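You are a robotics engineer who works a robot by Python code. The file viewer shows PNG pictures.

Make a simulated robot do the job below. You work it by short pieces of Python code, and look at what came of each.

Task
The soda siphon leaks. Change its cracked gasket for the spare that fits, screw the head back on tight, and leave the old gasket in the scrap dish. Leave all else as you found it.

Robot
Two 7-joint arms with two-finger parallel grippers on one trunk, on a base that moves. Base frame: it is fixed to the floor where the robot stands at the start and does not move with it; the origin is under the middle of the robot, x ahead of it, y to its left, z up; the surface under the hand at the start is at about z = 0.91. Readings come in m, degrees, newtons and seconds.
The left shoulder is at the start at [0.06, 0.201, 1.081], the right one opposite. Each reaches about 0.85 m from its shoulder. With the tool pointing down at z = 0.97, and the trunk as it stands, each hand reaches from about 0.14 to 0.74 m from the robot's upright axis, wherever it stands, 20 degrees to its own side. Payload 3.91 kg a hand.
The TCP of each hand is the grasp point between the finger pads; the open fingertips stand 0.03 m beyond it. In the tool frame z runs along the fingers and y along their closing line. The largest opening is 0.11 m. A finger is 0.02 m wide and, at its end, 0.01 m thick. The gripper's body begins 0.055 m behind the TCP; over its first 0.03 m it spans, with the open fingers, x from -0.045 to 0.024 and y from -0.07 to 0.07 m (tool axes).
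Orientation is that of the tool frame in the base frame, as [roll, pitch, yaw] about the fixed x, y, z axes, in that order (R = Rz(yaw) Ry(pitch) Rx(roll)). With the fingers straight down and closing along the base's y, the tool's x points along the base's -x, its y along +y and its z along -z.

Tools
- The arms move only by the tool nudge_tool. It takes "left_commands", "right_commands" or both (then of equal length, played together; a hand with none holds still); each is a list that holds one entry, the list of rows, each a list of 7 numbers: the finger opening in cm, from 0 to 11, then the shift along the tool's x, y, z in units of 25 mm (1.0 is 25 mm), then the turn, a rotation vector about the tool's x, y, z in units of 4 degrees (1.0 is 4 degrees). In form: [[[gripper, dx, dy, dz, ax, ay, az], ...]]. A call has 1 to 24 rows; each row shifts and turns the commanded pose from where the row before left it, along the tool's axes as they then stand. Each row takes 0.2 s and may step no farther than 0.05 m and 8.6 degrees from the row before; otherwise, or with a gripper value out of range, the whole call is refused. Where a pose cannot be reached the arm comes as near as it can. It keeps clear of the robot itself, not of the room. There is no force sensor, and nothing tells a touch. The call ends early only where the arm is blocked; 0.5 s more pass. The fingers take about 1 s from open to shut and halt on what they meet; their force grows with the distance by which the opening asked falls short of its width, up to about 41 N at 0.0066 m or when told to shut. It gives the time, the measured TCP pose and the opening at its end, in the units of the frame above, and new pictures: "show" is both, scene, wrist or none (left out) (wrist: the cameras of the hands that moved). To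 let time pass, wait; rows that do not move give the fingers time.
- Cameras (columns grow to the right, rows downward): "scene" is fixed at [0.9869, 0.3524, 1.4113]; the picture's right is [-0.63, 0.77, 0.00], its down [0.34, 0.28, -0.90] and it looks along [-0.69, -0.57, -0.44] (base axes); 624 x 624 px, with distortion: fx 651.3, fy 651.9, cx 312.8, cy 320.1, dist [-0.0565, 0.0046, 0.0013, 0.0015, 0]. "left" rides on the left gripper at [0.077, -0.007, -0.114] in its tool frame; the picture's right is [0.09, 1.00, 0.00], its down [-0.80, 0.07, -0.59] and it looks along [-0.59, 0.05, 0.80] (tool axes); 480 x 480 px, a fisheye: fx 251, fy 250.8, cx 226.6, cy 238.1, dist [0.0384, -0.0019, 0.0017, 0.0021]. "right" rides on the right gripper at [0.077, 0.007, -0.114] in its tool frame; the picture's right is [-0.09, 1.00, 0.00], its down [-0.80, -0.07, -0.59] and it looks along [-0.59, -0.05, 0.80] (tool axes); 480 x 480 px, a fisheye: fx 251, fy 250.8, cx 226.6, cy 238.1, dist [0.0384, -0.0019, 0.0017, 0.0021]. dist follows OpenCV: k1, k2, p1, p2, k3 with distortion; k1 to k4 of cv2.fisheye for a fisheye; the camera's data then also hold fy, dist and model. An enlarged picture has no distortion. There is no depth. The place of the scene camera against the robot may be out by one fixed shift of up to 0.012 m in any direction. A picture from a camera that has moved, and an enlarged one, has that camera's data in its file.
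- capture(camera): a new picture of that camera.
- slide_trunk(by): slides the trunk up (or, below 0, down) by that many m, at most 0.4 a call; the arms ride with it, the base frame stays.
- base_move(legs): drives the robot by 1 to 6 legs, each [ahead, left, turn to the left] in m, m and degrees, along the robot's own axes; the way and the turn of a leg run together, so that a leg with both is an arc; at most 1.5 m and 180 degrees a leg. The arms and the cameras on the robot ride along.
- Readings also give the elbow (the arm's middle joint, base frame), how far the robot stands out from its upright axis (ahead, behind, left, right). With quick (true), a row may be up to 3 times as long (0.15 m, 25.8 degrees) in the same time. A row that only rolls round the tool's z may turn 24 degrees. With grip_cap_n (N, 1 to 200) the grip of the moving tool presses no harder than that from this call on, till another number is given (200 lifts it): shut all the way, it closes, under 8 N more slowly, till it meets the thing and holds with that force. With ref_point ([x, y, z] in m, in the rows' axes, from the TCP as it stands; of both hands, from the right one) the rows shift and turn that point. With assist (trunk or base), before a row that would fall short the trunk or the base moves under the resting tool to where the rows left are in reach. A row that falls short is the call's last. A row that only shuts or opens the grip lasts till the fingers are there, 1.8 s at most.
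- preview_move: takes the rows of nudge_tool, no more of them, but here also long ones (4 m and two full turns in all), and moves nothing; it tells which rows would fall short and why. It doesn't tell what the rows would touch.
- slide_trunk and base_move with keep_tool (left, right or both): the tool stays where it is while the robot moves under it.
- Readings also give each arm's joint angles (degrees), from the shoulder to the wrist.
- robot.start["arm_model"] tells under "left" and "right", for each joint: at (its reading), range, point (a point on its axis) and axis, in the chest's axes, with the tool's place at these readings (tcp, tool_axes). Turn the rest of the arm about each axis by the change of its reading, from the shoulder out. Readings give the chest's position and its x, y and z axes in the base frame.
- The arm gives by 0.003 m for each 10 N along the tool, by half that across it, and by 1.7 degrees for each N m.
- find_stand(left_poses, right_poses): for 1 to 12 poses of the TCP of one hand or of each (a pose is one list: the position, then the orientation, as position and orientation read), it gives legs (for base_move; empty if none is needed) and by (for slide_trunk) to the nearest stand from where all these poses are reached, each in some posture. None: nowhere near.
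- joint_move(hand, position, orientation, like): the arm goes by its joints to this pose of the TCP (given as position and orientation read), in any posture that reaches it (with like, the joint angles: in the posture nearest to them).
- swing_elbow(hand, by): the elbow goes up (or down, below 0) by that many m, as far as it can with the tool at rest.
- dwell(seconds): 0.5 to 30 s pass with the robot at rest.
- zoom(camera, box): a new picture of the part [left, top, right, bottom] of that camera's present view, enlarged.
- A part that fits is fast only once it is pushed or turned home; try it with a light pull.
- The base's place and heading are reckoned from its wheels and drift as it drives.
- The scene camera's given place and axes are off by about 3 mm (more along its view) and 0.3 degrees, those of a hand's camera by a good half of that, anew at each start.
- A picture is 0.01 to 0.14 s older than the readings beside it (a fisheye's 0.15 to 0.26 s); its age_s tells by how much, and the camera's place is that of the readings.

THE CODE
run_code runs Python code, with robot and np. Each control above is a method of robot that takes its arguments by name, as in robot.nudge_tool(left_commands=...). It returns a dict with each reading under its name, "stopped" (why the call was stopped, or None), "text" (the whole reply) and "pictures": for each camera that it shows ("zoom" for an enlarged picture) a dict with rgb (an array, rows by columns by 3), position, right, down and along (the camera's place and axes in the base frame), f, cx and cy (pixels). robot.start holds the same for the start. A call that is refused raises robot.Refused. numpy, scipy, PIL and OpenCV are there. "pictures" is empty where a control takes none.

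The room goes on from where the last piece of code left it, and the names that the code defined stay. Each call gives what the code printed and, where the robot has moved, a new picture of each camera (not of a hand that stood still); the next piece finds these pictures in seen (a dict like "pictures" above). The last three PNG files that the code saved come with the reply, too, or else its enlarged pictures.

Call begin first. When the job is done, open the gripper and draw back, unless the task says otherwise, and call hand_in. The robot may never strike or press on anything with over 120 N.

Request:
begin()

```text
The code runs in /workdir/runs/start0.
time: 0.0
left_position: [0.3089, 0.0088, 1.252]
left_orientation: [180.0, -0.1, -180.0]
left_finger_gap: 0.1098
left_joint angles: [-52.8, 14.8, -1.9, 82.2, -12.1, 98.6, 50.7]
left_elbow: [0.1121, 0.2477, 1.4101]
right_position: [0.3247, -0.3059, 1.2547]
right_orientation: [180.0, -0.1, -180.0]
right_finger_gap: 0.1102
right_joint angles: [19.3, -7.9, 22.1, 86.7, -17.4, 101.0, -0.7]
right_elbow: [0.0135, -0.3031, 1.3999]
trunk travel left (down, up): [-0.525, 0.065]
robot x, y, heading: [-0.0003, 0.0032, 0.0]
stands out: [0.369, 0.287, 0.324, 0.377]
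chest position: [0.0018, -0.0006, 1.081]
chest axes: [[1.0, 0.0, -0.0009], [0.0, 1.0, 0.0006], [0.0009, -0.0006, 1.0]]
at 0 s; pictures: scene, right, left
```

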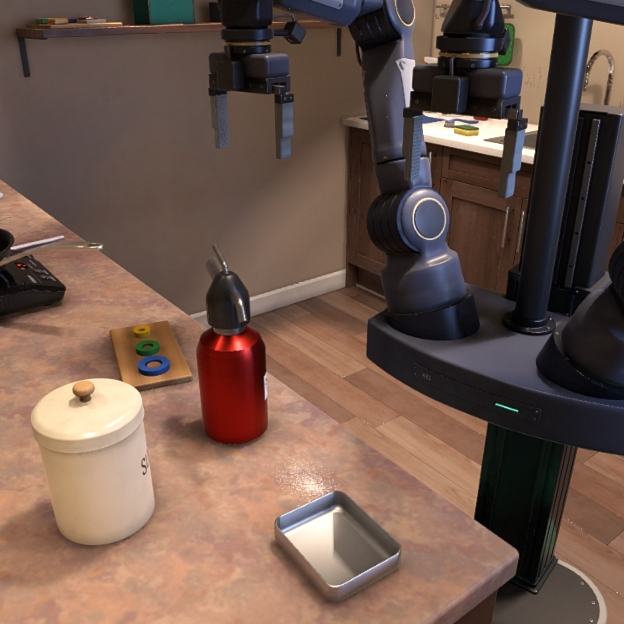

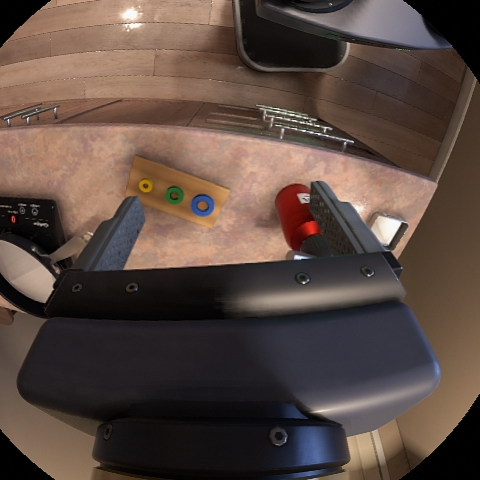

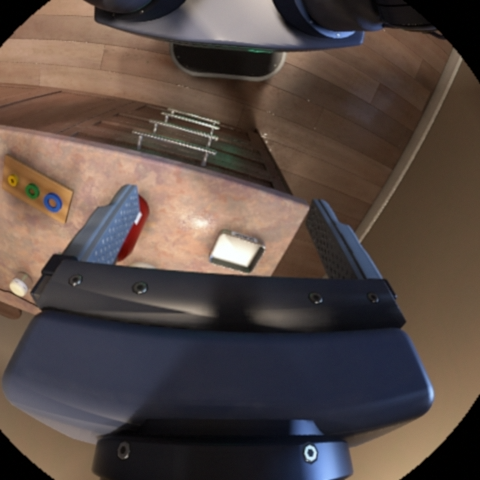

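```python
print(robot.start.keys())
print(robot.start['text'])
print(robot.start['arm_model'])
for k,v in robot.start['pictures'].items():
    print(k,{a:b for a,b in v.items() if a!='rgb'})
r1=robot.zoom(camera='scene',box=[140,235,350,455])
r2=robot.zoom(camera='scene',box=[100,305,204,409])
r3=robot.zoom(camera='scene',box=[178,238,282,342])
print(r3['text'])
```

```text
dict_keys(['stopped', 'text', 'time', 'left_position', 'left_orientation', 'left_finger_gap', 'left_joint angles', 'left_elbow', 'right_position', 'right_orientation', 'right_finger_gap', 'right_joint angles', 'right_elbow', 'trunk travel left (down, up)', 'robot x, y, heading', 'stands out', 'chest position', 'chest axes', 'pictures', 'arm_model'])
time: 0.0
left_position: [0.3089, 0.0088, 1.252]
left_orientation: [180.0, -0.1, -180.0]
left_finger_gap: 0.1098
left_joint angles: [-52.8, 14.8, -1.9, 82.2, -12.1, 98.6, 50.7]
left_elbow: [0.1121, 0.2477, 1.4101]
right_position: [0.3247, -0.3059, 1.2547]
right_orientation: [180.0, -0.1, -180.0]
right_finger_gap: 0.1102
right_joint angles: [19.3, -7.9, 22.1, 86.7, -17.4, 101.0, -0.7]
right_elbow: [0.0135, -0.3031, 1.3999]
trunk travel left (down, up): [-0.525, 0.065]
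robot x, y, heading: [-0.0003, 0.0032, 0.0]
stands out: [0.369, 0.287, 0.324, 0.377]
chest position: [0.0018, -0.0006, 1.081]
chest axes: [[1.0, 0.0, -0.0009], [0.0, 1.0, 0.0006], [0.0009, -0.0006, 1.0]]
{'left': {'at': [-52.85, 14.8, -1.92, 82.22, -12.1, 98.59, 50.75], 'range': [[-129.0, 129.0], [-84.0, 118.0], [-147.0, 147.0], [2.0, 152.0], [-164.0, 164.0], [-115.0, 115.0], [-172.0, 172.0]], 'point': [[0.0591, 0.1468, -0.151], [0.059, 0.202, 0.0002], [0.0746, 0.2163, 0.0993], [0.1108, 0.2496, 0.3308], [0.1733, 0.1732, 0.3458], [0.306, 0.0108, 0.3778], [0.306, 0.0107, 0.3078]], 'axis': [[-0.0009, 0.3434, 0.9392], [0.7972, 0.5672, -0.2067], [-0.1534, -0.1408, -0.9781], [0.7772, 0.5941, -0.2074], [-0.6254, 0.7656, -0.1507], [0.7745, 0.6326, -0.0002], [-0.0007, 0.0012, 1.0]], 'slides': [False, False, False, False, False, False, False], 'tcp': [0.3061, 0.0105, 0.1728], 'tool_axes': [[-1.0, 0.0002, -0.0007], [0.0002, 1.0, -0.0012], [0.0007, -0.0012, -1.0]]}, 'right': {'at': [19.35, -7.89, 22.08, 86.7, -17.37, 101.01, -0.73], 'range': [[-129.0, 129.0], [-84.0, 118.0], [-147.0, 147.0], [2.0, 152.0], [-164.0, 164.0], [-115.0, 115.0], [-172.0, 172.0]], 'point': [[0.0591, -0.1457, -0.1508], [0.059, -0.2008, 0.0004], [0.0458, -0.2308, 0.0963], [0.0149, -0.301, 0.3202], [0.1129, -0.3023, 0.3393], [0.3211, -0.305, 0.3801], [0.3212, -0.305, 0.3101]], 'axis': [[0.0009, 0.3424, -0.9396], [0.331, 0.8865, 0.3233], [-0.1304, -0.2964, 0.9461], [-0.0447, 0.9551, 0.293], [0.9813, -0.013, 0.1919], [0.0132, 0.9999, 0.0001], [0.001, 0.0001, -1.0]], 'slides': [False, False, False, False, False, False, False], 'tcp': [0.3213, -0.305, 0.1751], 'tool_axes': [[-1.0, 0.0006, -0.001], [0.0006, 1.0, 0.0001], [0.001, 0.0001, -1.0]]}}
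scene {'position': array([0.9869, 0.3524, 1.4113]), 'right': array([-0.6343,  0.7731,  0.    ]), 'down': array([ 0.3399,  0.2789, -0.8982]), 'along': array([-0.6944, -0.5697, -0.4396]), 'f': 651.3, 'cx': 312.8, 'cy': 320.1, 'fy': 651.9, 'dist': array([-0.0565,  0.0046,  0.0013,  0.0015,  0.    ]), 'model': 'radial', 'age_s': 0.092}
right {'position': array([ 0.2478, -0.2999,  1.3684]), 'right': array([ 8.840e-02,  9.961e-01, -3.000e-04]), 'down': array([ 0.8013, -0.0708,  0.5939]), 'along': array([ 0.5916, -0.0527, -0.8045]), 'f': 251.0, 'cx': 226.6, 'cy': 238.1, 'fy': 250.8, 'dist': array([ 0.0384, -0.0019,  0.0017,  0.0021]), 'model': 'fisheye', 'age_s': 0.21}
left {'position': array([0.2315, 0.002 , 1.3662]), 'right': array([-8.680e-02,  9.962e-01,  3.000e-04]), 'down': array([0.801 , 0.0696, 0.5946]), 'along': array([ 0.5924,  0.0519, -0.804 ]), 'f': 251.0, 'cx': 226.6, 'cy': 238.1, 'fy': 250.8, 'dist': array([ 0.0384, -0.0019,  0.0017,  0.0021]), 'model': 'fisheye', 'age_s': 0.225}
5.96 times; it has an f, cx and cy of its own
at 0 s; pictures: 002_zoom.png, 003_zoom.png, 004_zoom.png
```

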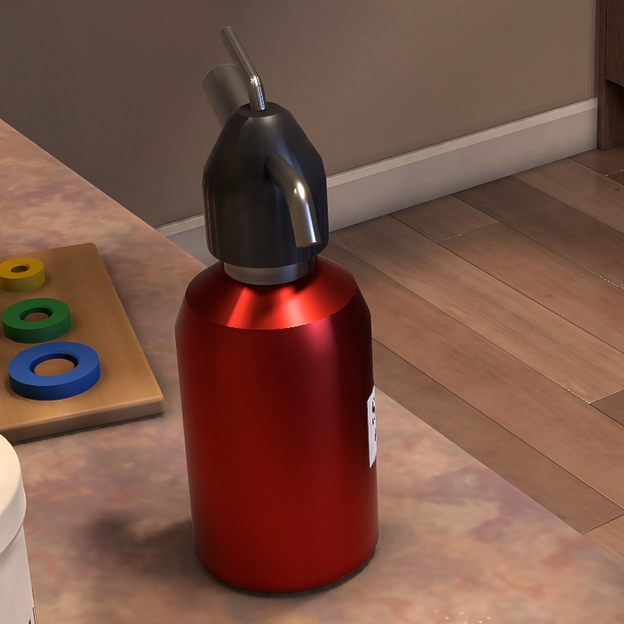

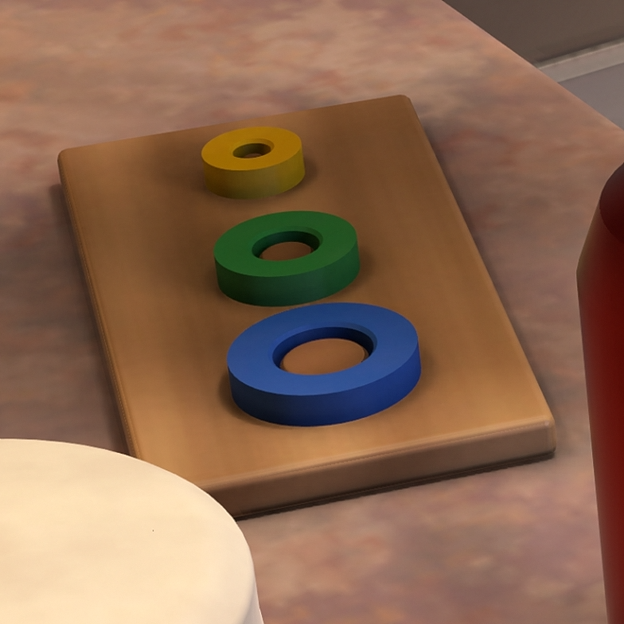

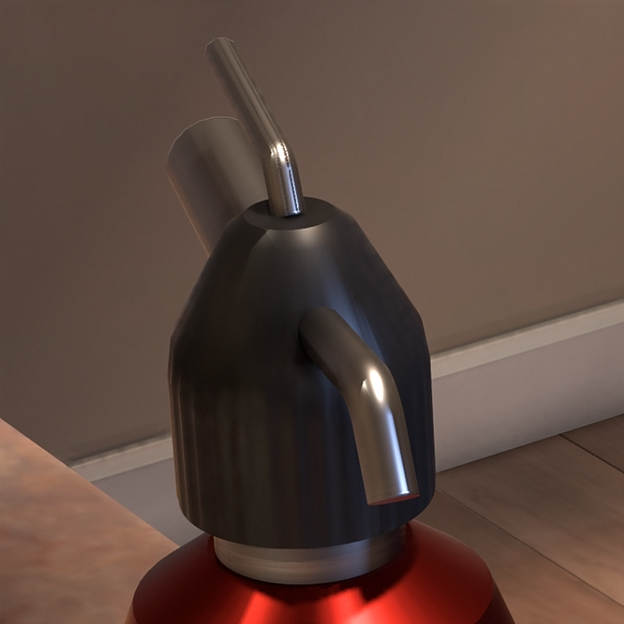

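```python
import cv2
from scipy.spatial.transform import Rotation as Rot
from PIL import Image
np.set_printoptions(precision=4,suppress=True)
def ray(p,u,v):
    fx=p['f'];fy=p.get('fy',fx)
    K=np.array([[fx,0,p['cx']],[0,fy,p['cy']],[0,0,1.]])
    pt=np.array([[[u,v]]],float)
    m=p.get('model')
    if m=='fisheye':
        x,y=cv2.fisheye.undistortPoints(pt,K,np.array(p['dist'],float))[0,0]
    elif m=='radial':
        x,y=cv2.undistortPoints(pt,K,np.array(p['dist'],float))[0,0]
    else:
        x,y=(u-p['cx'])/fx,(v-p['cy'])/fy
    d=x*np.array(p['right'])+y*np.array(p['down'])+np.array(p['along'])
    return np.array(p['position']),d/np.linalg.norm(d)
def onz(p,u,v,z):
    o,d=ray(p,u,v); return o+d*(z-o[2])/d[2]
def proj(p,P):
    P=np.atleast_2d(np.array(P,float))
    R=np.array([p['right'],p['down'],p['along']])
    c=(P-np.array(p['position']))@R.T
    fx=p['f'];fy=p.get('fy',fx)
    K=np.array([[fx,0,p['cx']],[0,fy,p['cy']],[0,0,1.]])
    m=p.get('model')
    if m=='fisheye':
        r=np.hypot(c[:,0],c[:,1]); th=np.arctan2(r,c[:,2]); k=p['dist']
        td=th*(1+k[0]*th**2+k[1]*th**4+k[2]*th**6+k[3]*th**8)
        return np.c_[fx*td*c[:,0]/np.maximum(r,1e-9)+p['cx'],fy*td*c[:,1]/np.maximum(r,1e-9)+p['cy']]
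    elif m=='radial':
        return cv2.projectPoints(c.reshape(-1,1,3),np.zeros(3),np.zeros(3),K,np.array(p['dist'],float))[0][:,0]
    return np.c_[fx*c[:,0]/c[:,2]+p['cx'],fy*c[:,1]/c[:,2]+p['cy']]
def tri(obs):
    A=np.zeros((3,3));b=np.zeros(3);rs=[]
    for p,u,v in obs:
        o,d=ray(p,u,v);M=np.eye(3)-np.outer(d,d);A+=M;b+=M@o;rs.append((o,M))
    X=np.linalg.solve(A,b)
    return X,[round(float(np.linalg.norm(M@(X-o))),4) for o,M in rs]
S0=robot.start['pictures']
z1,z2,z3=[r['pictures']['zoom'] for r in (r1,r2,r3)]
print({a:b for a,b in z2.items() if a!='rgb'})
print('yellow',tri([(z2,252,150),(S0['right'],145,185),(S0['left'],12,181)]))
print('green',tri([(z2,286,244),(S0['right'],174,195),(S0['left'],33,191)]))
print('blue',tri([(z2,324,349),(S0['right'],202,205),(S0['left'],53,202)]))
r4=robot.zoom(camera='right',box=[255,165,355,265])
r5=robot.zoom(camera='right',box=[120,140,240,260])
r6=robot.zoom(camera='left',box=[190,205,285,300])
z4,z5,z6=[r['pictures']['zoom'] for r in (r4,r5,r6)]
```

```text
{'position': array([0.9869, 0.3524, 1.4113]), 'right': array([-0.6343,  0.7731,  0.    ]), 'down': array([ 0.3399,  0.2789, -0.8982]), 'along': array([-0.6944, -0.5697, -0.4396]), 'f': 3851.7, 'cx': 1268.9, 'cy': 92.7, 'age_s': 0.092}
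yellow (array([ 0.4286, -0.4758,  0.929 ]), [0.0047, 0.0008, 0.0046])
green (array([ 0.4574, -0.4218,  0.9274]), [0.0024, 0.0011, 0.0018])
blue (array([ 0.4857, -0.37  ,  0.927 ]), [0.0025, 0.0007, 0.002])
at 0 s; pictures: 005_zoom.png, 006_zoom.png, 007_zoom.png
```

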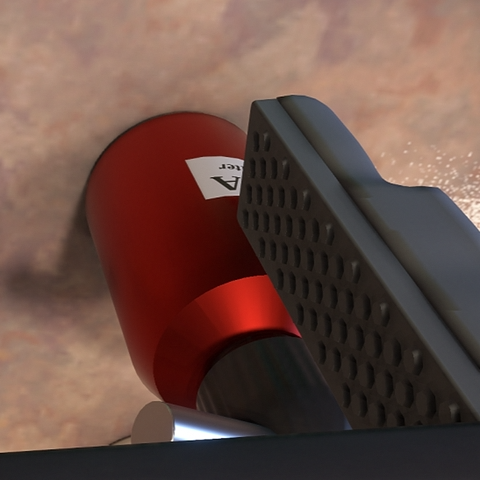

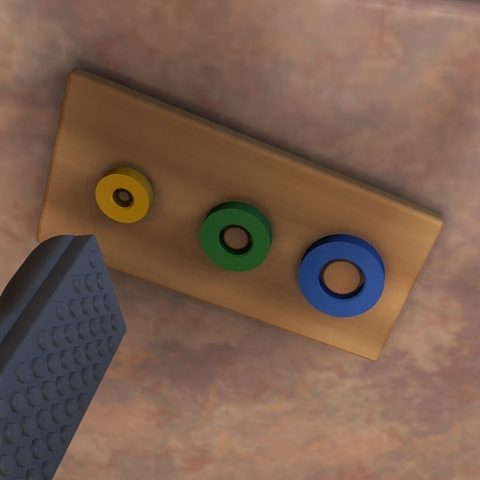

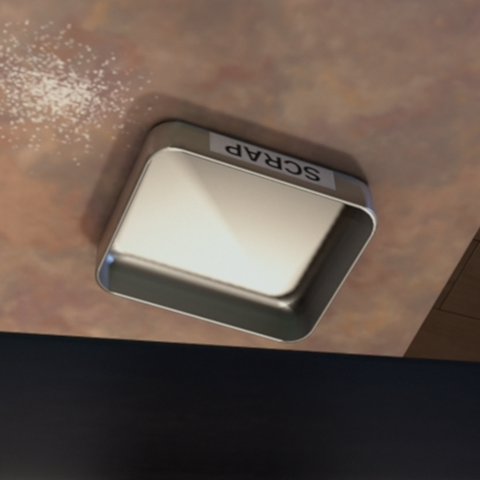

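```python
sc=S0['scene']
for n,(u,v) in dict(edge1=(0,180),edge2=(200,325),edge3=(400,462),corner=(518,554),edge4=(440,620)).items():
    print(n,onz(sc,u,v,0.91))
for n,(u,v) in dict(e1=(0,124),e2=(120,122),e3=(300,145),c=(437,181)).items():
    print('R',n,onz(S0['right'],u,v,0.91))
print('corner',tri([(sc,518,554),(S0['right'],437,181),(S0['left'],309,205)]))
# siphon base
for u,v in [(195,548),(230,582),(285,592),(340,579),(378,540)]:
    print('base',onz(z1,u,v,0.912))
for u,v in [(85,200),(110,148),(180,111),(240,128)]:
    print('baseR',onz(z4,u,v,0.912))
print('charger',tri([(z3,205,145),(z4,154,425)]))
for u,v in [(163,148),(374,212),(298,341),(97,285)]:
    print('dish',onz(z6,u,v,0.94))
for u,v in [(275,522),(337,490),(401,550),(333,590)]:
    print('dishS',onz(sc,u,v,0.94))
for u,v in [(58,525),(100,545),(155,505)]:
    print('jar',onz(sc,u,v,0.91))
for u,v in [(72,70),(442,220),(378,358),(38,238)]:
    print('board',onz(z5,u,v,0.92))
for nm,pp in dict(y=[(95,195),(150,198),(122,171),(122,223)],g=[(200,236),(271,240),(236,206),(235,271)],b=[(299,277),(385,279),(342,239),(342,317)]).items():
    q=[onz(z5,u,v,0.928) for u,v in pp]; print(nm,np.linalg.norm(q[0]-q[1]),np.linalg.norm(q[2]-q[3]),np.mean(q,0))
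```

```text
edge1 [ 0.04   -1.7322  0.91  ]
edge2 [ 0.3335 -0.4359  0.91  ]
edge3 [0.4306 0.0329 0.91  ]
corner [0.4805 0.2066 0.91  ]
edge4 [0.6003 0.1845 0.91  ]
R e1 [ 0.2266 -0.8033  0.91  ]
R e2 [ 0.3004 -0.5034  0.91  ]
R e3 [ 0.3802 -0.1733  0.91  ]
R c [0.4587 0.192  0.91  ]
corner (array([0.4675, 0.2037, 0.8987]), [0.0012, 0.0036, 0.0029])
base [ 0.5373 -0.2012  0.912 ]
base [ 0.5449 -0.1697  0.912 ]
base [ 0.5344 -0.1453  0.912 ]
base [ 0.512  -0.1331  0.912 ]
base [ 0.4792 -0.1403  0.912 ]
baseR [ 0.502  -0.2221  0.912 ]
baseR [ 0.4751 -0.2111  0.912 ]
baseR [ 0.4592 -0.1796  0.912 ]
baseR [ 0.4703 -0.151   0.912 ]
charger (array([ 0.4718, -0.2337,  1.1159]), [0.0011, 0.0011])
dish [0.537 0.02  0.94 ]
dish [0.5638 0.1159 0.94  ]
dish [0.6456 0.0937 0.94  ]
dish [ 0.6178 -0.0045  0.94  ]
dishS [0.6254 0.0062 0.94  ]
dishS [0.5472 0.0253 0.94  ]
dishS [0.5766 0.1252 0.94  ]
dishS [0.6558 0.104  0.94  ]
jar [ 0.7562 -0.1919  0.91  ]
jar [ 0.7436 -0.1324  0.91  ]
jar [ 0.6685 -0.1365  0.91  ]
board [ 0.367  -0.4844  0.92  ]
board [ 0.4618 -0.3119  0.92  ]
board [ 0.5475 -0.357   0.92  ]
board [ 0.453  -0.5316  0.92  ]
y 0.028247083812595507 0.029471361923615266 [ 0.4304 -0.4759  0.928 ]
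g 0.03770557237167475 0.03869494277629163 [ 0.459  -0.4225  0.928 ]
b 0.04724776446028622 0.04880793882532338 [ 0.4881 -0.3693  0.928 ]
at 0 s; pictures: none, as the robot has not moved
```

```python
def onaxis(p,u,v,c):
    # closest point of the ray to the vertical line through c: gives z and lateral offset
    o,d=ray(p,u,v); h=d[:2]; t=np.dot(np.array(c[:2])-o[:2],h)/np.dot(h,h); X=o+t*d
    hn=h/np.linalg.norm(h); off=np.cross(hn,X[:2]-np.array(c[:2]))
    return round(float(X[2]),4),round(float(off),4)
C=np.array([0.503,-0.180])
for n,(p,u,v) in dict(bl=(z1,195,548),br=(z1,378,540),shl=(z1,175,335),shr=(z1,372,322),s2l=(z1,186,298),s2r=(z1,358,288),nl=(z3,215,550),nr=(z3,405,538),hbl=(z3,178,505),hbr=(z3,437,485),hml=(z3,169,360),hmr=(z3,430,345),htl=(z3,243,215),htr=(z3,336,210),lever0=(z3,287,213),lever1=(z3,280,155),levertip=(z3,220,45),ch=(z3,205,145),sp=(z3,392,498)).items():
    print(n,onaxis(p,u,v,C))

def Rof(o): return Rot.from_euler('xyz',o,degrees=True).as_matrix()
def eul(R): return Rot.from_matrix(R).as_euler('xyz',degrees=True)
last=robot.start
G={'left':11.0,'right':11.0}
def upd(r):
    global last
    if 'left_position' in r: last=r
    return r
def pose(h):
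    return np.array(last[h+'_position'],float),Rof(last[h+'_orientation'])
def mkrows(p0,R0,p1,R1,g,step=0.03,astep=6.0,n=None):
    rv=Rot.from_matrix(R0.T@R1).as_rotvec()
    if n is None: n=max(1,int(np.ceil(max(np.linalg.norm(p1-p0)/step,np.degrees(np.linalg.norm(rv))/astep))))
    rows=[];R=R0.copy();dR=Rot.from_rotvec(rv/n).as_matrix()
    for i in range(n):
        d=R.T@((p1-p0)/n)
        rows.append([float(g)]+[float(x) for x in d/0.025]+[float(x) for x in np.degrees(rv/n)/4])
        R=R@dR
    return rows
def brief(r,hs=('left','right')):
    print('t',r.get('time'),'stopped:',r.get('stopped'))
    for h in hs:
        if h+'_position' in r: print(' ',h,r[h+'_position'],r[h+'_orientation'],'gap',r[h+'_finger_gap'],'q',r[h+'_joint angles'],'elb',r[h+'_elbow'])
def send(h,rows,quiet=False,**kw):
    for i in range(0,len(rows),24):
        r=upd(robot.nudge_tool(**{h+'_commands':[rows[i:i+24]]},**kw))
        if r['stopped']: print(r['text']); break
    G[h]=rows[-1][0]
    if not quiet: brief(r,(h,))
    return r
def goto(h,p=None,R=None,g=None,step=0.03,astep=6.0,preview=False,quiet=False,**kw):
    p0,R0=pose(h)
    p=p0 if p is None else np.array(p,float); R=R0 if R is None else R
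    g=G[h] if g is None else g
    rows=mkrows(p0,R0,p,R,g,step,astep)
    if preview:
        r=robot.preview_move(**{h+'_commands':[rows[:24]]}); print(len(rows),r['text']); return r
    return send(h,rows,quiet,**kw)
def frame(z,x):
    z=np.array(z,float);z/=np.linalg.norm(z);x=np.array(x,float);x-=z*(x@z);x/=np.linalg.norm(x)
    return np.c_[x,np.cross(z,x),z]
def Rz(a): return Rot.from_euler('z',a,degrees=True).as_matrix()
RD=frame([0,0,-1],[-1,0,0])
def side(az,down,up=True):
    # tool pointing along azimuth az, pitched down by 'down' degrees, camera on top
    a=np.radians(az);d=np.radians(down)
    z=np.array([np.cos(a)*np.cos(d),np.sin(a)*np.cos(d),-np.sin(d)])
    return frame(z,[0,0,1] if up else [0,0,-1])
print(eul(RD),eul(side(-60,20)))
```

```text
bl (0.9084, 0.04)
br (0.9046, -0.0451)
shl (1.0214, 0.0404)
shr (1.0214, -0.0459)
s2l (1.0389, 0.0343)
s2r (1.0384, -0.0404)
nl (1.0512, 0.0169)
nr (1.0512, -0.0219)
hbl (1.0621, 0.0236)
hbr (1.0631, -0.029)
hml (1.0943, 0.0231)
hmr (1.0944, -0.0289)
htl (1.1242, 0.0066)
htr (1.1243, -0.0117)
lever0 (1.1241, -0.002)
lever1 (1.1364, -0.0014)
levertip (1.1596, 0.0087)
ch (1.1393, 0.013)
sp (1.0605, -0.0197)
[180.   0. 180.] [-180.  -70.  -60.]
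at 0 s; pictures: none, as the robot has not moved
```

```python
goto('right',[0.50,-0.183,1.26],RD,preview=True)
r=goto('right',[0.50,-0.183,1.26],RD)
print(r['text'])
```

```text
8 every row is in reach
t 2.9 stopped: None
  right [0.4958, -0.181, 1.2587] [180.0, -0.2, -180.0] gap 0.1102 q [-3.0, 28.9, 30.4, 53.4, -33.1, 109.3, 22.6] elb [0.2225, -0.2966, 1.3614]
time: 2.9
left_position: [0.3088, 0.0085, 1.253]
left_orientation: [180.0, -0.1, -180.0]
left_finger_gap: 0.1098
left_joint angles: [-52.9, 14.8, -1.9, 82.1, -12.1, 98.7, 50.8]
left_elbow: [0.1121, 0.2477, 1.4101]
right_position: [0.4958, -0.181, 1.2587]
right_orientation: [180.0, -0.2, -180.0]
right_finger_gap: 0.1102
right_joint angles: [-3.0, 28.9, 30.4, 53.4, -33.1, 109.3, 22.6]
right_elbow: [0.2225, -0.2966, 1.3614]
right joints allow a turn about the tool's z of: [160.0, -200.0]
trunk travel left (down, up): [-0.525, 0.065]
robot x, y, heading: [-0.0003, 0.0032, 0.0]
stands out: [0.546, 0.287, 0.324, 0.374]
chest position: [0.0005, -0.0006, 1.0813]
chest axes: [[1.0, 0.0, -0.0016], [0.0, 1.0, 0.0004], [0.0016, -0.0004, 1.0]]
at 3 s; pictures: scene, right
```

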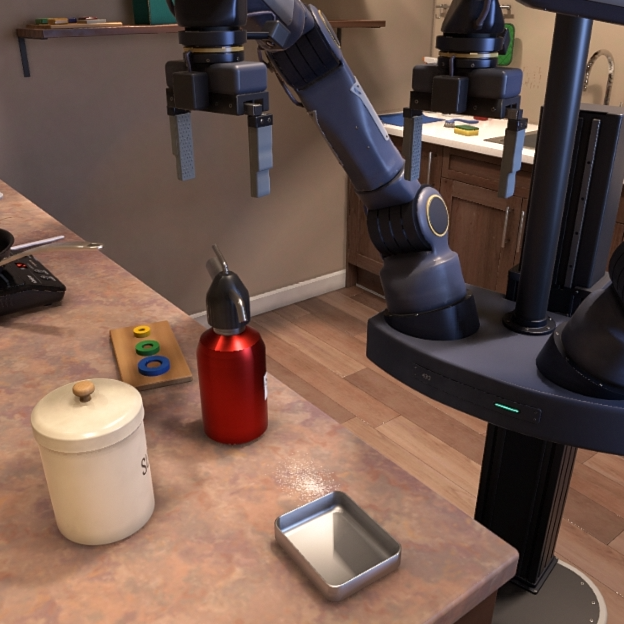

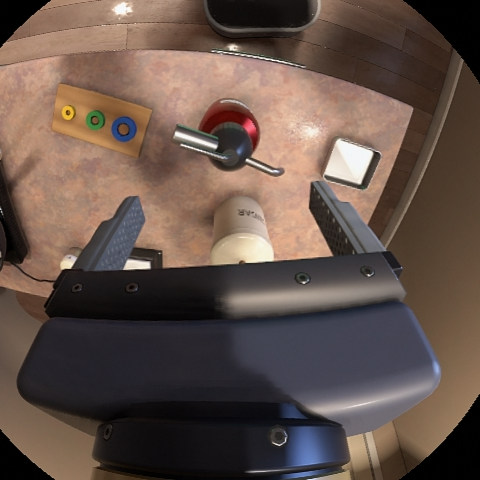

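```python
A=robot.zoom(camera='right',box=[165,75,295,205]); za=A['pictures']['zoom']
B=robot.zoom(camera='right',box=[45,65,165,185]); zb=B['pictures']['zoom']
print({a:b for a,b in za.items() if a!='rgb'})
```

```text
{'position': array([ 0.4208, -0.1744,  1.3735]), 'right': array([0.0894, 0.996 , 0.0004]), 'down': array([ 0.8027, -0.0722,  0.592 ]), 'along': array([ 0.5896, -0.0525, -0.8059]), 'f': 759.1, 'cx': 227.1, 'cy': 580.5, 'age_s': 0.224}
at 3 s; pictures: 011_zoom.png, 012_zoom.png
```

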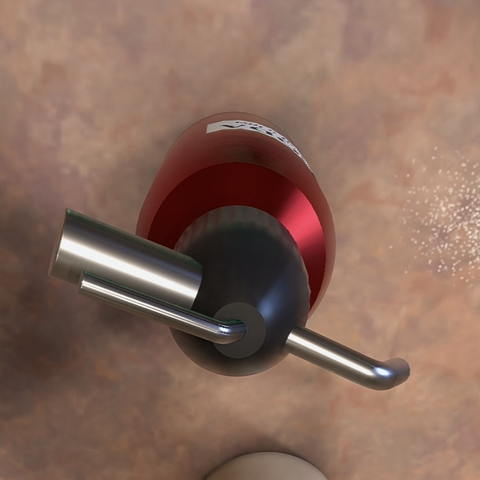

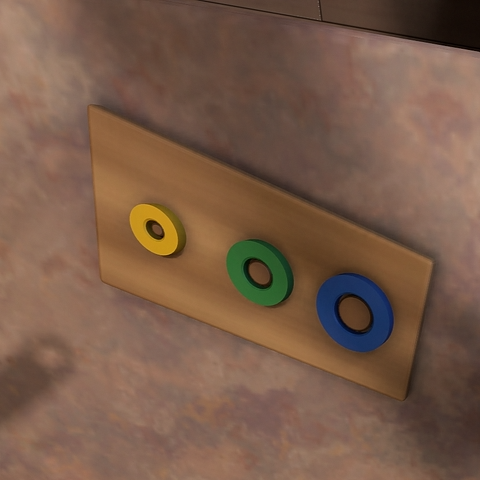

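```python
print('top',tri([(z3,289,214),(za,240,330)]))
print('levertip',tri([(z3,220,44),(za,83,282)]))
print('spout tip',tri([(z3,392,498),(za,398,370)]))
print('spout root',tri([(z3,318,330),(za,290,340)]))
print('charger',tri([(z3,205,145),(za,58,245),(z4,154,425)]))
for nm,a,b,c in [('y',(252,150),(122,197),(155,230)),('g',(286,244),(235,238),(258,273)),('b',(324,349),(342,278),(354,313))]:
    print(nm,tri([(z5,*b),(zb,*c)]),tri([(z2,*a),(z5,*b),(zb,*c)]))
```

```text
top (array([ 0.502 , -0.1774,  1.1244]), [0.0001, 0.0001])
levertip (array([ 0.4778, -0.2216,  1.1431]), [0.0, 0.0])
spout tip (array([ 0.5335, -0.1191,  1.0921]), [0.0005, 0.0005])
spout root (array([ 0.5124, -0.1602,  1.1078]), [0.0001, 0.0001])
charger (array([ 0.4723, -0.2333,  1.1158]), [0.0012, 0.0005, 0.0012])
y (array([ 0.4286, -0.4741,  0.9306]), [0.001, 0.001]) (array([ 0.4285, -0.4747,  0.9271]), [0.0026, 0.0024, 0.0007])
g (array([ 0.457 , -0.4213,  0.9301]), [0.0009, 0.0009]) (array([ 0.4572, -0.4217,  0.927 ]), [0.002, 0.002, 0.0006])
b (array([ 0.4854, -0.3679,  0.9309]), [0.001, 0.001]) (array([ 0.4861, -0.3684,  0.9271]), [0.0016, 0.002, 0.0009])
at 3 s; pictures: none, as the robot has not moved
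```

```python
from scipy.optimize import least_squares
AM=robot.start['arm_model']
def fk(h,q,all_=False):
    m=AM[h];R=np.eye(3);t=np.zeros(3);pts=[]
    for i in range(7):
        pts.append(R@np.array(m['point'][i])+t)
        a=np.array(m['axis'][i]);a=a/np.linalg.norm(a);p=np.array(m['point'][i])
        Ri=Rot.from_rotvec(a*np.radians(q[i]-m['at'][i])).as_matrix()
        t=t+R@(p-Ri@p);R=R@Ri
    P=R@np.array(m['tcp'])+t;T=R@np.array(m['tool_axes']).T
    return (P,T,pts) if all_ else (P,T)
def ik(h,P,T,q0):
    rg=np.array(AM[h]['range'])
    def f(q):
        p,R=fk(h,q); return np.r_[(p-P)*100,Rot.from_matrix(R@T.T).as_rotvec()*20,(q-q0)*0.0005]
    s=least_squares(f,np.clip(q0,rg[:,0]+4,rg[:,1]-4),bounds=(rg[:,0]+3,rg[:,1]-3))
    return s.x,np.linalg.norm(s.fun[:6])
def down(az): return frame([0,0,-1],[np.cos(np.radians(az)),np.sin(np.radians(az)),0])
C=np.array([0.502,-0.1775])
for st in [(0.04,-0.10,0),(0.05,-0.06,-12),(0.03,-0.08,-10)]:
    print('stand',st)
    def rel(P,T): 
        Rb=Rz(st[2]); return Rb.T@(np.array(P)-np.array([st[0],st[1],1.081])),Rb.T@T
    for nm,h,P,T in [('head','left',[*C,1.098],down(150)),('lift','left',[*C,1.3],down(150)),('side30','right',[*C,0.975],side(30,10)),('side50','right',[*C,0.975],side(50,10)),('dish','right',[0.585,0.05,0.97],down(200)),('green','right',[0.457,-0.42,0.95],down(180))]:
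        q,e=ik(h,*rel(P,T),np.array(AM[h]['at'])); print('  ',nm,q.round(0),round(e,3),fk(h,q,True)[2][3].round(2))
print(onz(S0['right'],290,70,0.2),onz(S0['right'],290,70,0.3), onz(S0['left'],228,50,0.93))
```

```text
stand (0.04, -0.1, 0)
   head [-38.  45.   3.  68. -17.  80.  16.] 0.0 [0.25 0.14 0.27]
   lift [-52.  48. -22.  30.   0. 112.   5.] 1.66 [0.22 0.09 0.28]
   side30 [  5.  46.   5. 137. 154.  71. -23.] 0.0 [ 0.3  -0.3   0.22]
   side50 [ 15.  42.   4. 128. 119.  58.  -6.] 0.0 [ 0.28 -0.34  0.22]
   dish [-32.  74.  15.  42. -31.  80.  27.] 0.0 [ 0.34 -0.07  0.15]
   green [ 25.  23.  14. 108. -33.  50.   9.] 0.0 [ 0.18 -0.36  0.27]
stand (0.05, -0.06, -12)
   head [-35.  39.  -1.  75. -16.  78.  22.] 0.0 [0.23 0.18 0.29]
   lift [-50.  43. -26.  36.  -0. 112.  11.] 0.871 [0.21 0.12 0.29]
   side30 [ -0.  47.   4. 131. 146.  64. -18.] 0.0 [ 0.31 -0.28  0.22]
   side50 [ 12.  46.  10. 121. 109.  51.   1.] 0.0 [ 0.3  -0.33  0.2 ]
   dish [-39.  78.  16.  37. -30.  82.  21.] 0.0 [ 0.32 -0.03  0.14]
   green [ 17.  32.  17.  98. -36.  55.   7.] 0.0 [ 0.23 -0.35  0.25]
stand (0.03, -0.08, -10)
   head [-34.  41.  -0.  73. -17.  79.  18.] 0.0 [0.24 0.18 0.28]
   lift [-48.  44. -26.  33.   0. 112.   7.] 1.169 [0.22 0.12 0.29]
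   side30 [ -2.  48.   5. 129. 150.  63. -18.] 0.0 [ 0.31 -0.27  0.21]
   side50 [ 10.  47.   9. 119. 113.  51.   0.] 0.0 [ 0.3  -0.32  0.2 ]
   dish [-40.  85.  15.  23. -29.  88.  18.] 0.0 [ 0.32 -0.01  0.1 ]
   green [ 16.  33.  16.  97. -36.  56.   9.] 0.0 [ 0.24 -0.35  0.25]
[ 0.2318 -0.0241  0.2   ] [ 0.2332 -0.0477  0.3   ] [0.1886 0.0006 0.93  ]
at 3 s; pictures: none, as the robot has not moved
```

```python
goto('right',[0.36,-0.33,1.255],RD)
r=upd(robot.base_move(legs=[[0.055,-0.055,-12]]))
print(r['text'])
```

```text
t 4.7 stopped: None
  right [0.3618, -0.3314, 1.2557] [180.0, 0.5, -179.9] gap 0.1102 q [20.8, -1.1, 22.0, 79.2, -20.1, 101.0, -2.9] elb [0.0536, -0.3135, 1.3999]
time: 6.2
left_position: [0.3536, -0.1153, 1.2529]
left_orientation: [179.9, -0.2, 168.3]
left_finger_gap: 0.1098
left_joint angles: [-52.8, 14.9, -1.9, 82.1, -12.1, 98.7, 50.7]
left_elbow: [0.212, 0.1628, 1.4134]
right_position: [0.3379, -0.4607, 1.256]
right_orientation: [-180.0, 0.2, 168.2]
right_finger_gap: 0.1102
right_joint angles: [20.8, -1.0, 22.0, 79.1, -20.2, 101.2, -3.0]
right_elbow: [0.0377, -0.3812, 1.3985]
trunk travel left (down, up): [-0.525, 0.065]
robot x, y, heading: [0.0484, -0.0606, -11.5]
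stands out: [0.408, 0.287, 0.323, 0.403]
chest position: [0.0503, -0.061, 1.0813]
chest axes: [[0.9788, -0.2048, -0.0014], [0.2048, 0.9788, 0.001], [0.0011, -0.0012, 1.0]]
at 6 s; pictures: scene, right, left
```

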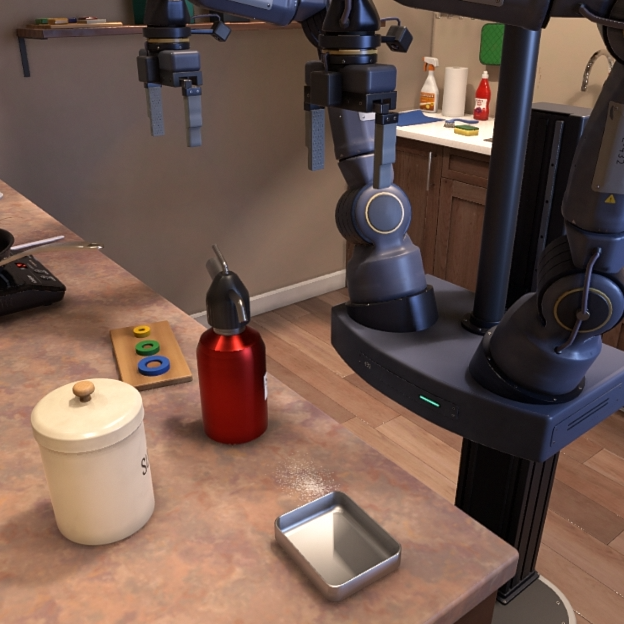

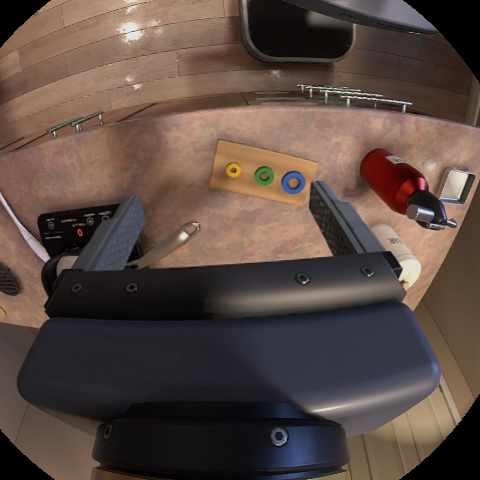

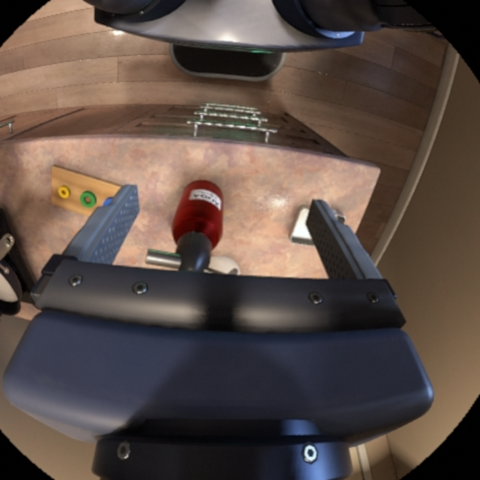

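```python
goto('left',[0.502,-0.1775,1.235],down(151.5),preview=True)
r=goto('left',[0.502,-0.1775,1.235],down(151.5))
print(r['text'])
A=robot.zoom(camera='left',box=[135,70,295,230]); za=A['pictures']['zoom']
print({a:b for a,b in za.items() if a!='rgb'})
```

```text
6 every row is in reach
t 8.5 stopped: None
  left [0.5007, -0.1757, 1.2344] [-179.8, 0.3, 151.6] gap 0.1098 q [-40.3, 38.2, -1.9, 52.3, -14.6, 101.6, 20.5] elb [0.297, 0.0539, 1.3751]
time: 8.5
left_position: [0.5007, -0.1757, 1.2344]
left_orientation: [-179.8, 0.3, 151.6]
left_finger_gap: 0.1098
left_joint angles: [-40.3, 38.2, -1.9, 52.3, -14.6, 101.6, 20.5]
left_elbow: [0.297, 0.0539, 1.3751]
right_position: [0.3355, -0.4604, 1.256]
right_orientation: [-180.0, 0.2, 168.2]
right_finger_gap: 0.1102
right_joint angles: [20.9, -1.1, 22.0, 79.2, -20.2, 101.2, -3.0]
right_elbow: [0.038, -0.3802, 1.3991]
left joints allow a turn about the tool's z of: [210.0, -170.0]
trunk travel left (down, up): [-0.525, 0.065]
robot x, y, heading: [0.0484, -0.0605, -11.5]
stands out: [0.517, 0.287, 0.298, 0.402]
chest position: [0.0504, -0.0608, 1.0813]
chest axes: [[0.9789, -0.2046, -0.0015], [0.2046, 0.9789, 0.0008], [0.0013, -0.0011, 1.0]]
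{'position': array([ 0.4293, -0.1452,  1.3502]), 'right': array([ 0.3969,  0.9179, -0.0037]), 'down': array([ 0.7369, -0.3162,  0.5975]), 'along': array([ 0.5472, -0.24  , -0.8018]), 'f': 614.5, 'cx': 276.4, 'cy': 499.8, 'age_s': 0.226}
at 9 s; pictures: scene, left, 018_zoom.png
```

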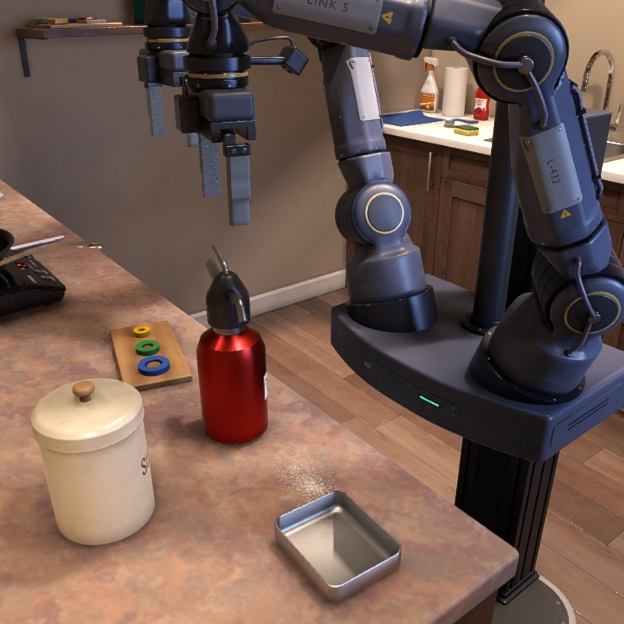

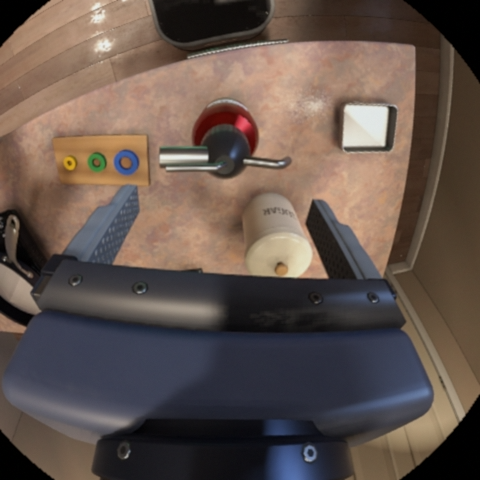

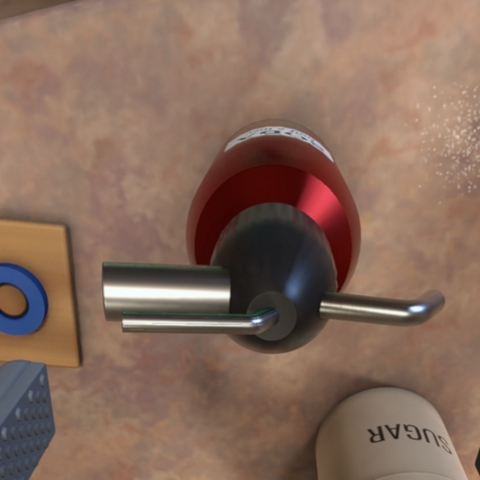

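```python
zL1=za
print(onz(zL1,272,316,1.1244), tri([(z3,289,214),(zL1,272,316)]))
def camtcp(h,p):
    # TCP pose from the hand camera's pose
    s=-1 if h=='left' else 1
    P0=robot.start['pictures'][h]
    Rc=np.array([p['right'],p['down'],p['along']]).T
    return Rc
def fkw(h,r=None):
    r=r or last
    P,T=fk(h,np.array(r[h+'_joint angles'])); Rb=np.array(r['chest axes']).T
    return Rb@P+np.array(r['chest position']),Rb@T
print(fkw('left')[0],eul(fkw('left')[1]))
r=goto('left',None,down(61.5),astep=8)
print(fkw('left')[0],eul(fkw('left')[1]))
A=robot.zoom(camera='left',box=[135,70,295,230]); zL2=A['pictures']['zoom']
print({a:b for a,b in zL2.items() if a!='rgb'})
Rb=np.array(last['chest axes']).T; cp=np.array(last['chest position'])
def relp(P,T): 
    Rb=np.array(last['chest axes']).T; cp=np.array(last['chest position'])
    return Rb.T@(np.array(P)-cp),Rb.T@T
for az in (20,35,50):
  for back in (0.11,0.005):
    T=side(az,10);P=np.array([*C,0.978])-back*T[:,2]
    q,e=ik('right',*relp(P,T),np.array([10,45,5,130,-50,-60,160.]));print(az,back,q.round(0),round(e,3))
    q,e=ik('right',*relp(P,T),np.array([10,45,5,130,130,60,-20.]));print(az,back,q.round(0),round(e,3))
```

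```text
[ 0.5039 -0.1802  1.1244] (array([ 0.5027, -0.1789,  1.1247]), [0.0016, 0.0016])
[ 0.4991 -0.1744  1.2368] [-179.8084    0.2643  151.4826]
t 11.5 stopped: None
  left [0.5014, -0.1738, 1.2357] [-179.5, -0.1, 61.2] gap 0.1098 q [-32.4, 39.4, 15.0, 51.4, -24.1, 104.4, -64.8] elb [0.3226, 0.0678, 1.366]
[ 0.4999 -0.1741  1.2364] [-179.5485   -0.1293   61.1464]
{'position': array([ 0.5342, -0.1076,  1.3503]), 'right': array([ 0.9151, -0.4033, -0.0074]), 'down': array([-0.3207, -0.7385,  0.5931]), 'along': array([-0.2447, -0.5404, -0.8051]), 'f': 614.5, 'cx': 276.4, 'cy': 499.8, 'age_s': 0.222}
20 0.11 [-15.  46. -21. 149. -32. -89. 169.] 2.087
20 0.11 [-53.  74. -60. 149. 161. 109.  31.] 2.075
20 0.005 [ -1.  49.  10. 135. -16. -71. 153.] 0.0
20 0.005 [ -5.  49.   5. 135. 161.  72. -22.] 0.454
35 0.11 [ 19.  33.   1. 143. -61. -64. 168.] 0.0
35 0.11 [ 19.  33.   1. 143. 119.  64. -12.] 0.0
35 0.005 [  7.  46.   9. 130. -43. -58. 164.] 0.0
35 0.005 [  7.  46.   9. 130. 137.  58. -16.] 0.0
50 0.11 [ 80.  76.  79. 129. -43.  15. 122.] 0.0
50 0.11 [ 17.  33.  -6. 129.  91.  64.  10.] 0.0
50 0.005 [ 42.  57.  45. 122. -75. -25. 169.] 0.001
50 0.005 [  9.  45.   5. 122. 109.  54.   3.] 0.0
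at 12 s; pictures: scene, left, 021_zoom.png
```

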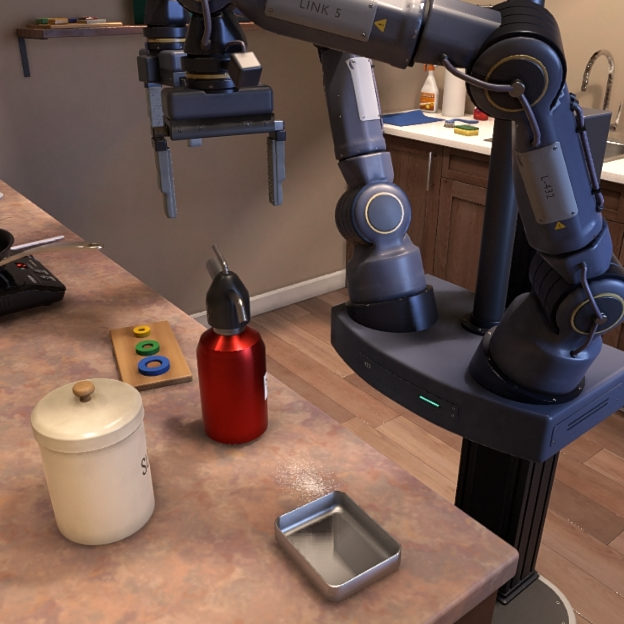

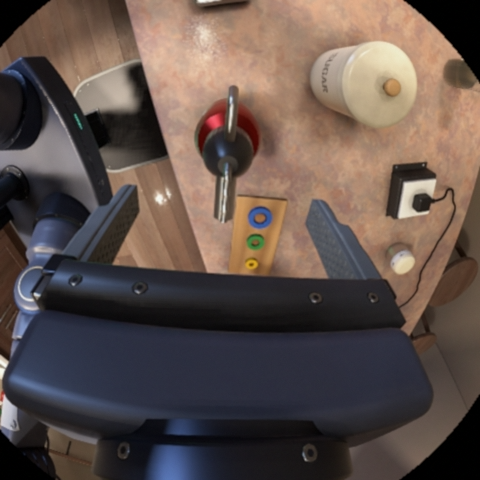

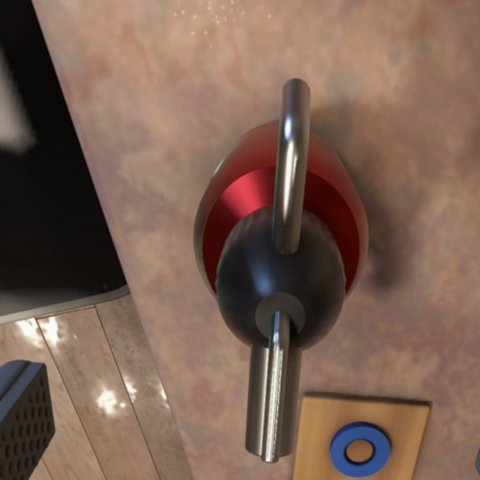

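```python
print(onz(zL2,280,315,1.1244), tri([(zL1,272,316),(zL2,280,315)]))
T=side(45,10)
P1=np.array([*C,1.08])-0.14*T[:,2]
print(P1)
p0,R0=pose('right');q=np.array(last['right_joint angles'])
rv=Rot.from_matrix(R0.T@T).as_rotvec()
for s in np.linspace(0,1,9):
    Ts=R0@Rot.from_rotvec(rv*s).as_matrix();Ps=p0+(P1-p0)*s
    q,e=ik('right',*relp(Ps,Ts),q);print(round(s,2),Ps,q.round(0),round(e,2))
goto('right',P1,T,preview=True)
```

```text
[ 0.5014 -0.1813  1.1244] (array([ 0.5021, -0.1794,  1.1298]), [0.0001, 0.0001])
[ 0.4045 -0.275   1.1043]
0.0 [ 0.3355 -0.4604  1.256 ] [ 21.  -1.  22.  79. -20. 101.  -3.] 0.0
0.12 [ 0.3441 -0.4372  1.237 ] [ 22.   2.  20.  79. -10. 103.  10.] 0.0
0.25 [ 0.3528 -0.414   1.2181] [ 24.   4.  19.  82.   1. 101.  21.] 0.0
0.38 [ 0.3614 -0.3909  1.1991] [26.  4. 16. 87. 12. 96. 30.] 0.0
0.5 [ 0.37   -0.3677  1.1802] [29.  4. 14. 95. 23. 89. 37.] 0.0
0.62 [ 0.3786 -0.3445  1.1612] [ 31.   4.  13. 104.  35.  82.  41.] 0.0
0.75 [ 0.3873 -0.3213  1.1422] [ 32.   4.  12. 114.  48.  73.  42.] 0.0
0.88 [ 0.3959 -0.2982  1.1233] [ 32.   4.  11. 124.  64.  64.  40.] 0.0
1.0 [ 0.4045 -0.275   1.1043] [ 31.   7.  13. 135.  85.  57.  32.] 0.0
23 every row is in reach
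at 12 s; pictures: scene
```

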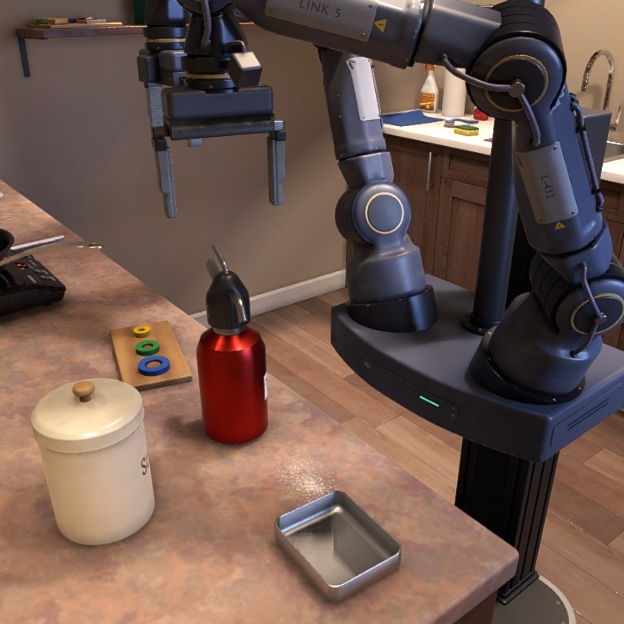

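```python
r=goto('right',P1,T)
A=robot.zoom(camera='right',box=[140,60,340,260]); zR1=A['pictures']['zoom']
print({a:b for a,b in zR1.items() if a!='rgb'})
```

```text
t 16.5 stopped: None
  right [0.4047, -0.2743, 1.1029] [179.6, -79.9, 45.3] gap 0.1102 q [30.2, 6.8, 11.6, 135.1, 85.3, 57.3, 31.5] elb [0.0715, -0.4076, 1.3891]
{'position': array([ 0.3395, -0.3496,  1.1992]), 'right': array([ 0.6949, -0.7141, -0.0851]), 'down': array([-0.5613, -0.4646, -0.685 ]), 'along': array([ 0.4496,  0.5237, -0.7236]), 'f': 479.5, 'cx': 203.7, 'cy': 434.4, 'age_s': 0.202}
at 17 s; pictures: scene, right, 026_zoom.png
```

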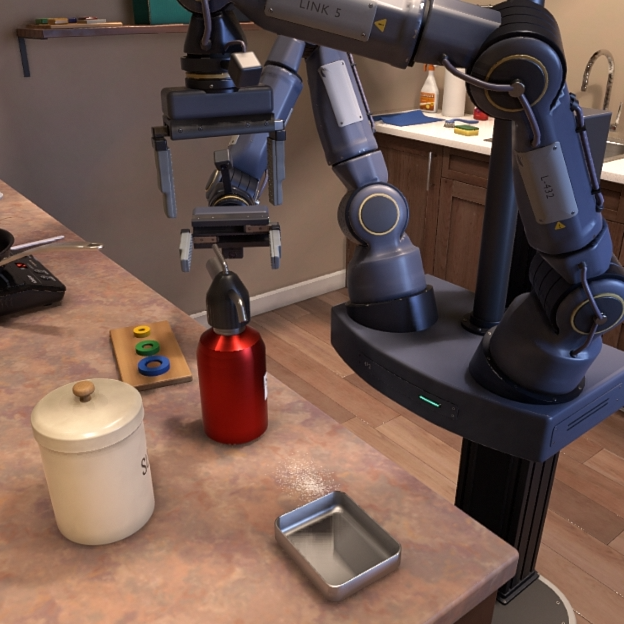

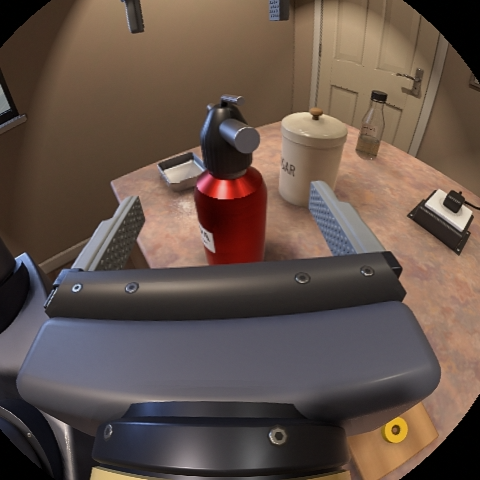

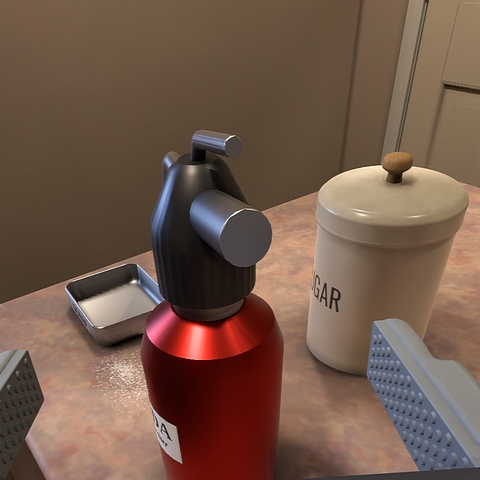

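```python
C=np.array([0.5025,-0.1795])
for n,(u,v) in dict(hl=(153,235),hr=(255,270),sl=(140,352),sr=(284,340),top=(199,159),nl=(174,310),nr=(244,305)).items(): print(n,onaxis(zR1,u,v,C))
P2=np.array([*C,0.975])-0.11*T[:,2]
goto('right',np.array([*C,0.985])-0.14*T[:,2],T,preview=True)
r=goto('right',np.array([*C,0.985])-0.14*T[:,2],T)
```

```text
hl (1.0985, 0.0255)
hr (1.0749, -0.0245)
sl (1.034, 0.044)
sr (1.0324, -0.0409)
top (1.129, -0.0001)
nl (1.0554, 0.0207)
nr (1.0542, -0.0183)
4 every row is in reach
t 17.8 stopped: None
  right [0.4073, -0.2767, 1.0085] [178.8, -80.1, 46.3] gap 0.1102 q [35.6, 27.8, 10.0, 135.2, 89.8, 57.3, 7.0] elb [0.154, -0.4833, 1.3326]
at 18 s; pictures: scene, right
```

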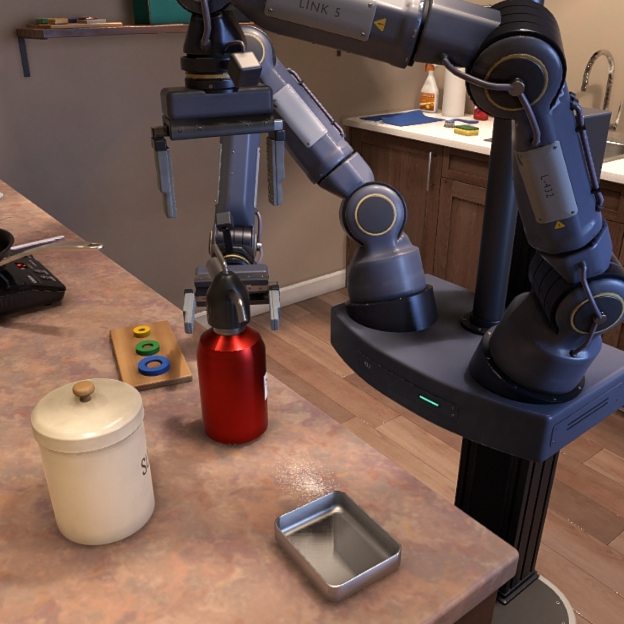

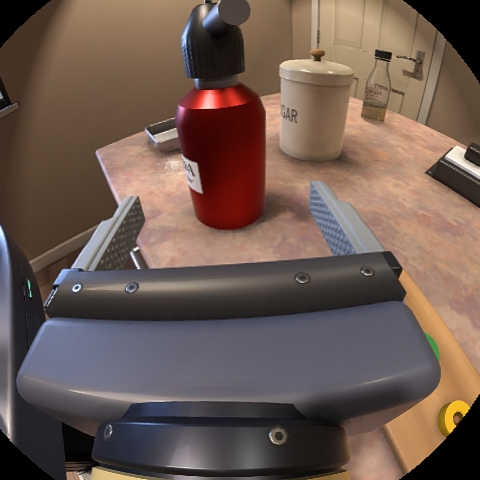

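```python
p=seen['right']
for n,(u,v) in dict(l=(181,150),r=(266,150),l2=(191,200),r2=(265,200)).items(): print(n,onaxis(p,u,v,C))
r=goto('right',np.array([*C,0.975])-0.06*T[:,2],T,step=0.02)
p=robot.capture(camera='right')['pictures']['right']
```

```text
l (0.9963, 0.0434)
r (0.9869, -0.0423)
l2 (0.933, 0.0441)
r2 (0.9222, -0.0421)
t 19.3 stopped: None
  right [0.4587, -0.2229, 0.9878] [-179.9, -80.0, 44.7] gap 0.1102 q [25.6, 39.1, 14.9, 130.9, 107.7, 50.9, -3.8] elb [0.2173, -0.4821, 1.2977]
at 19 s; pictures: scene, right
```

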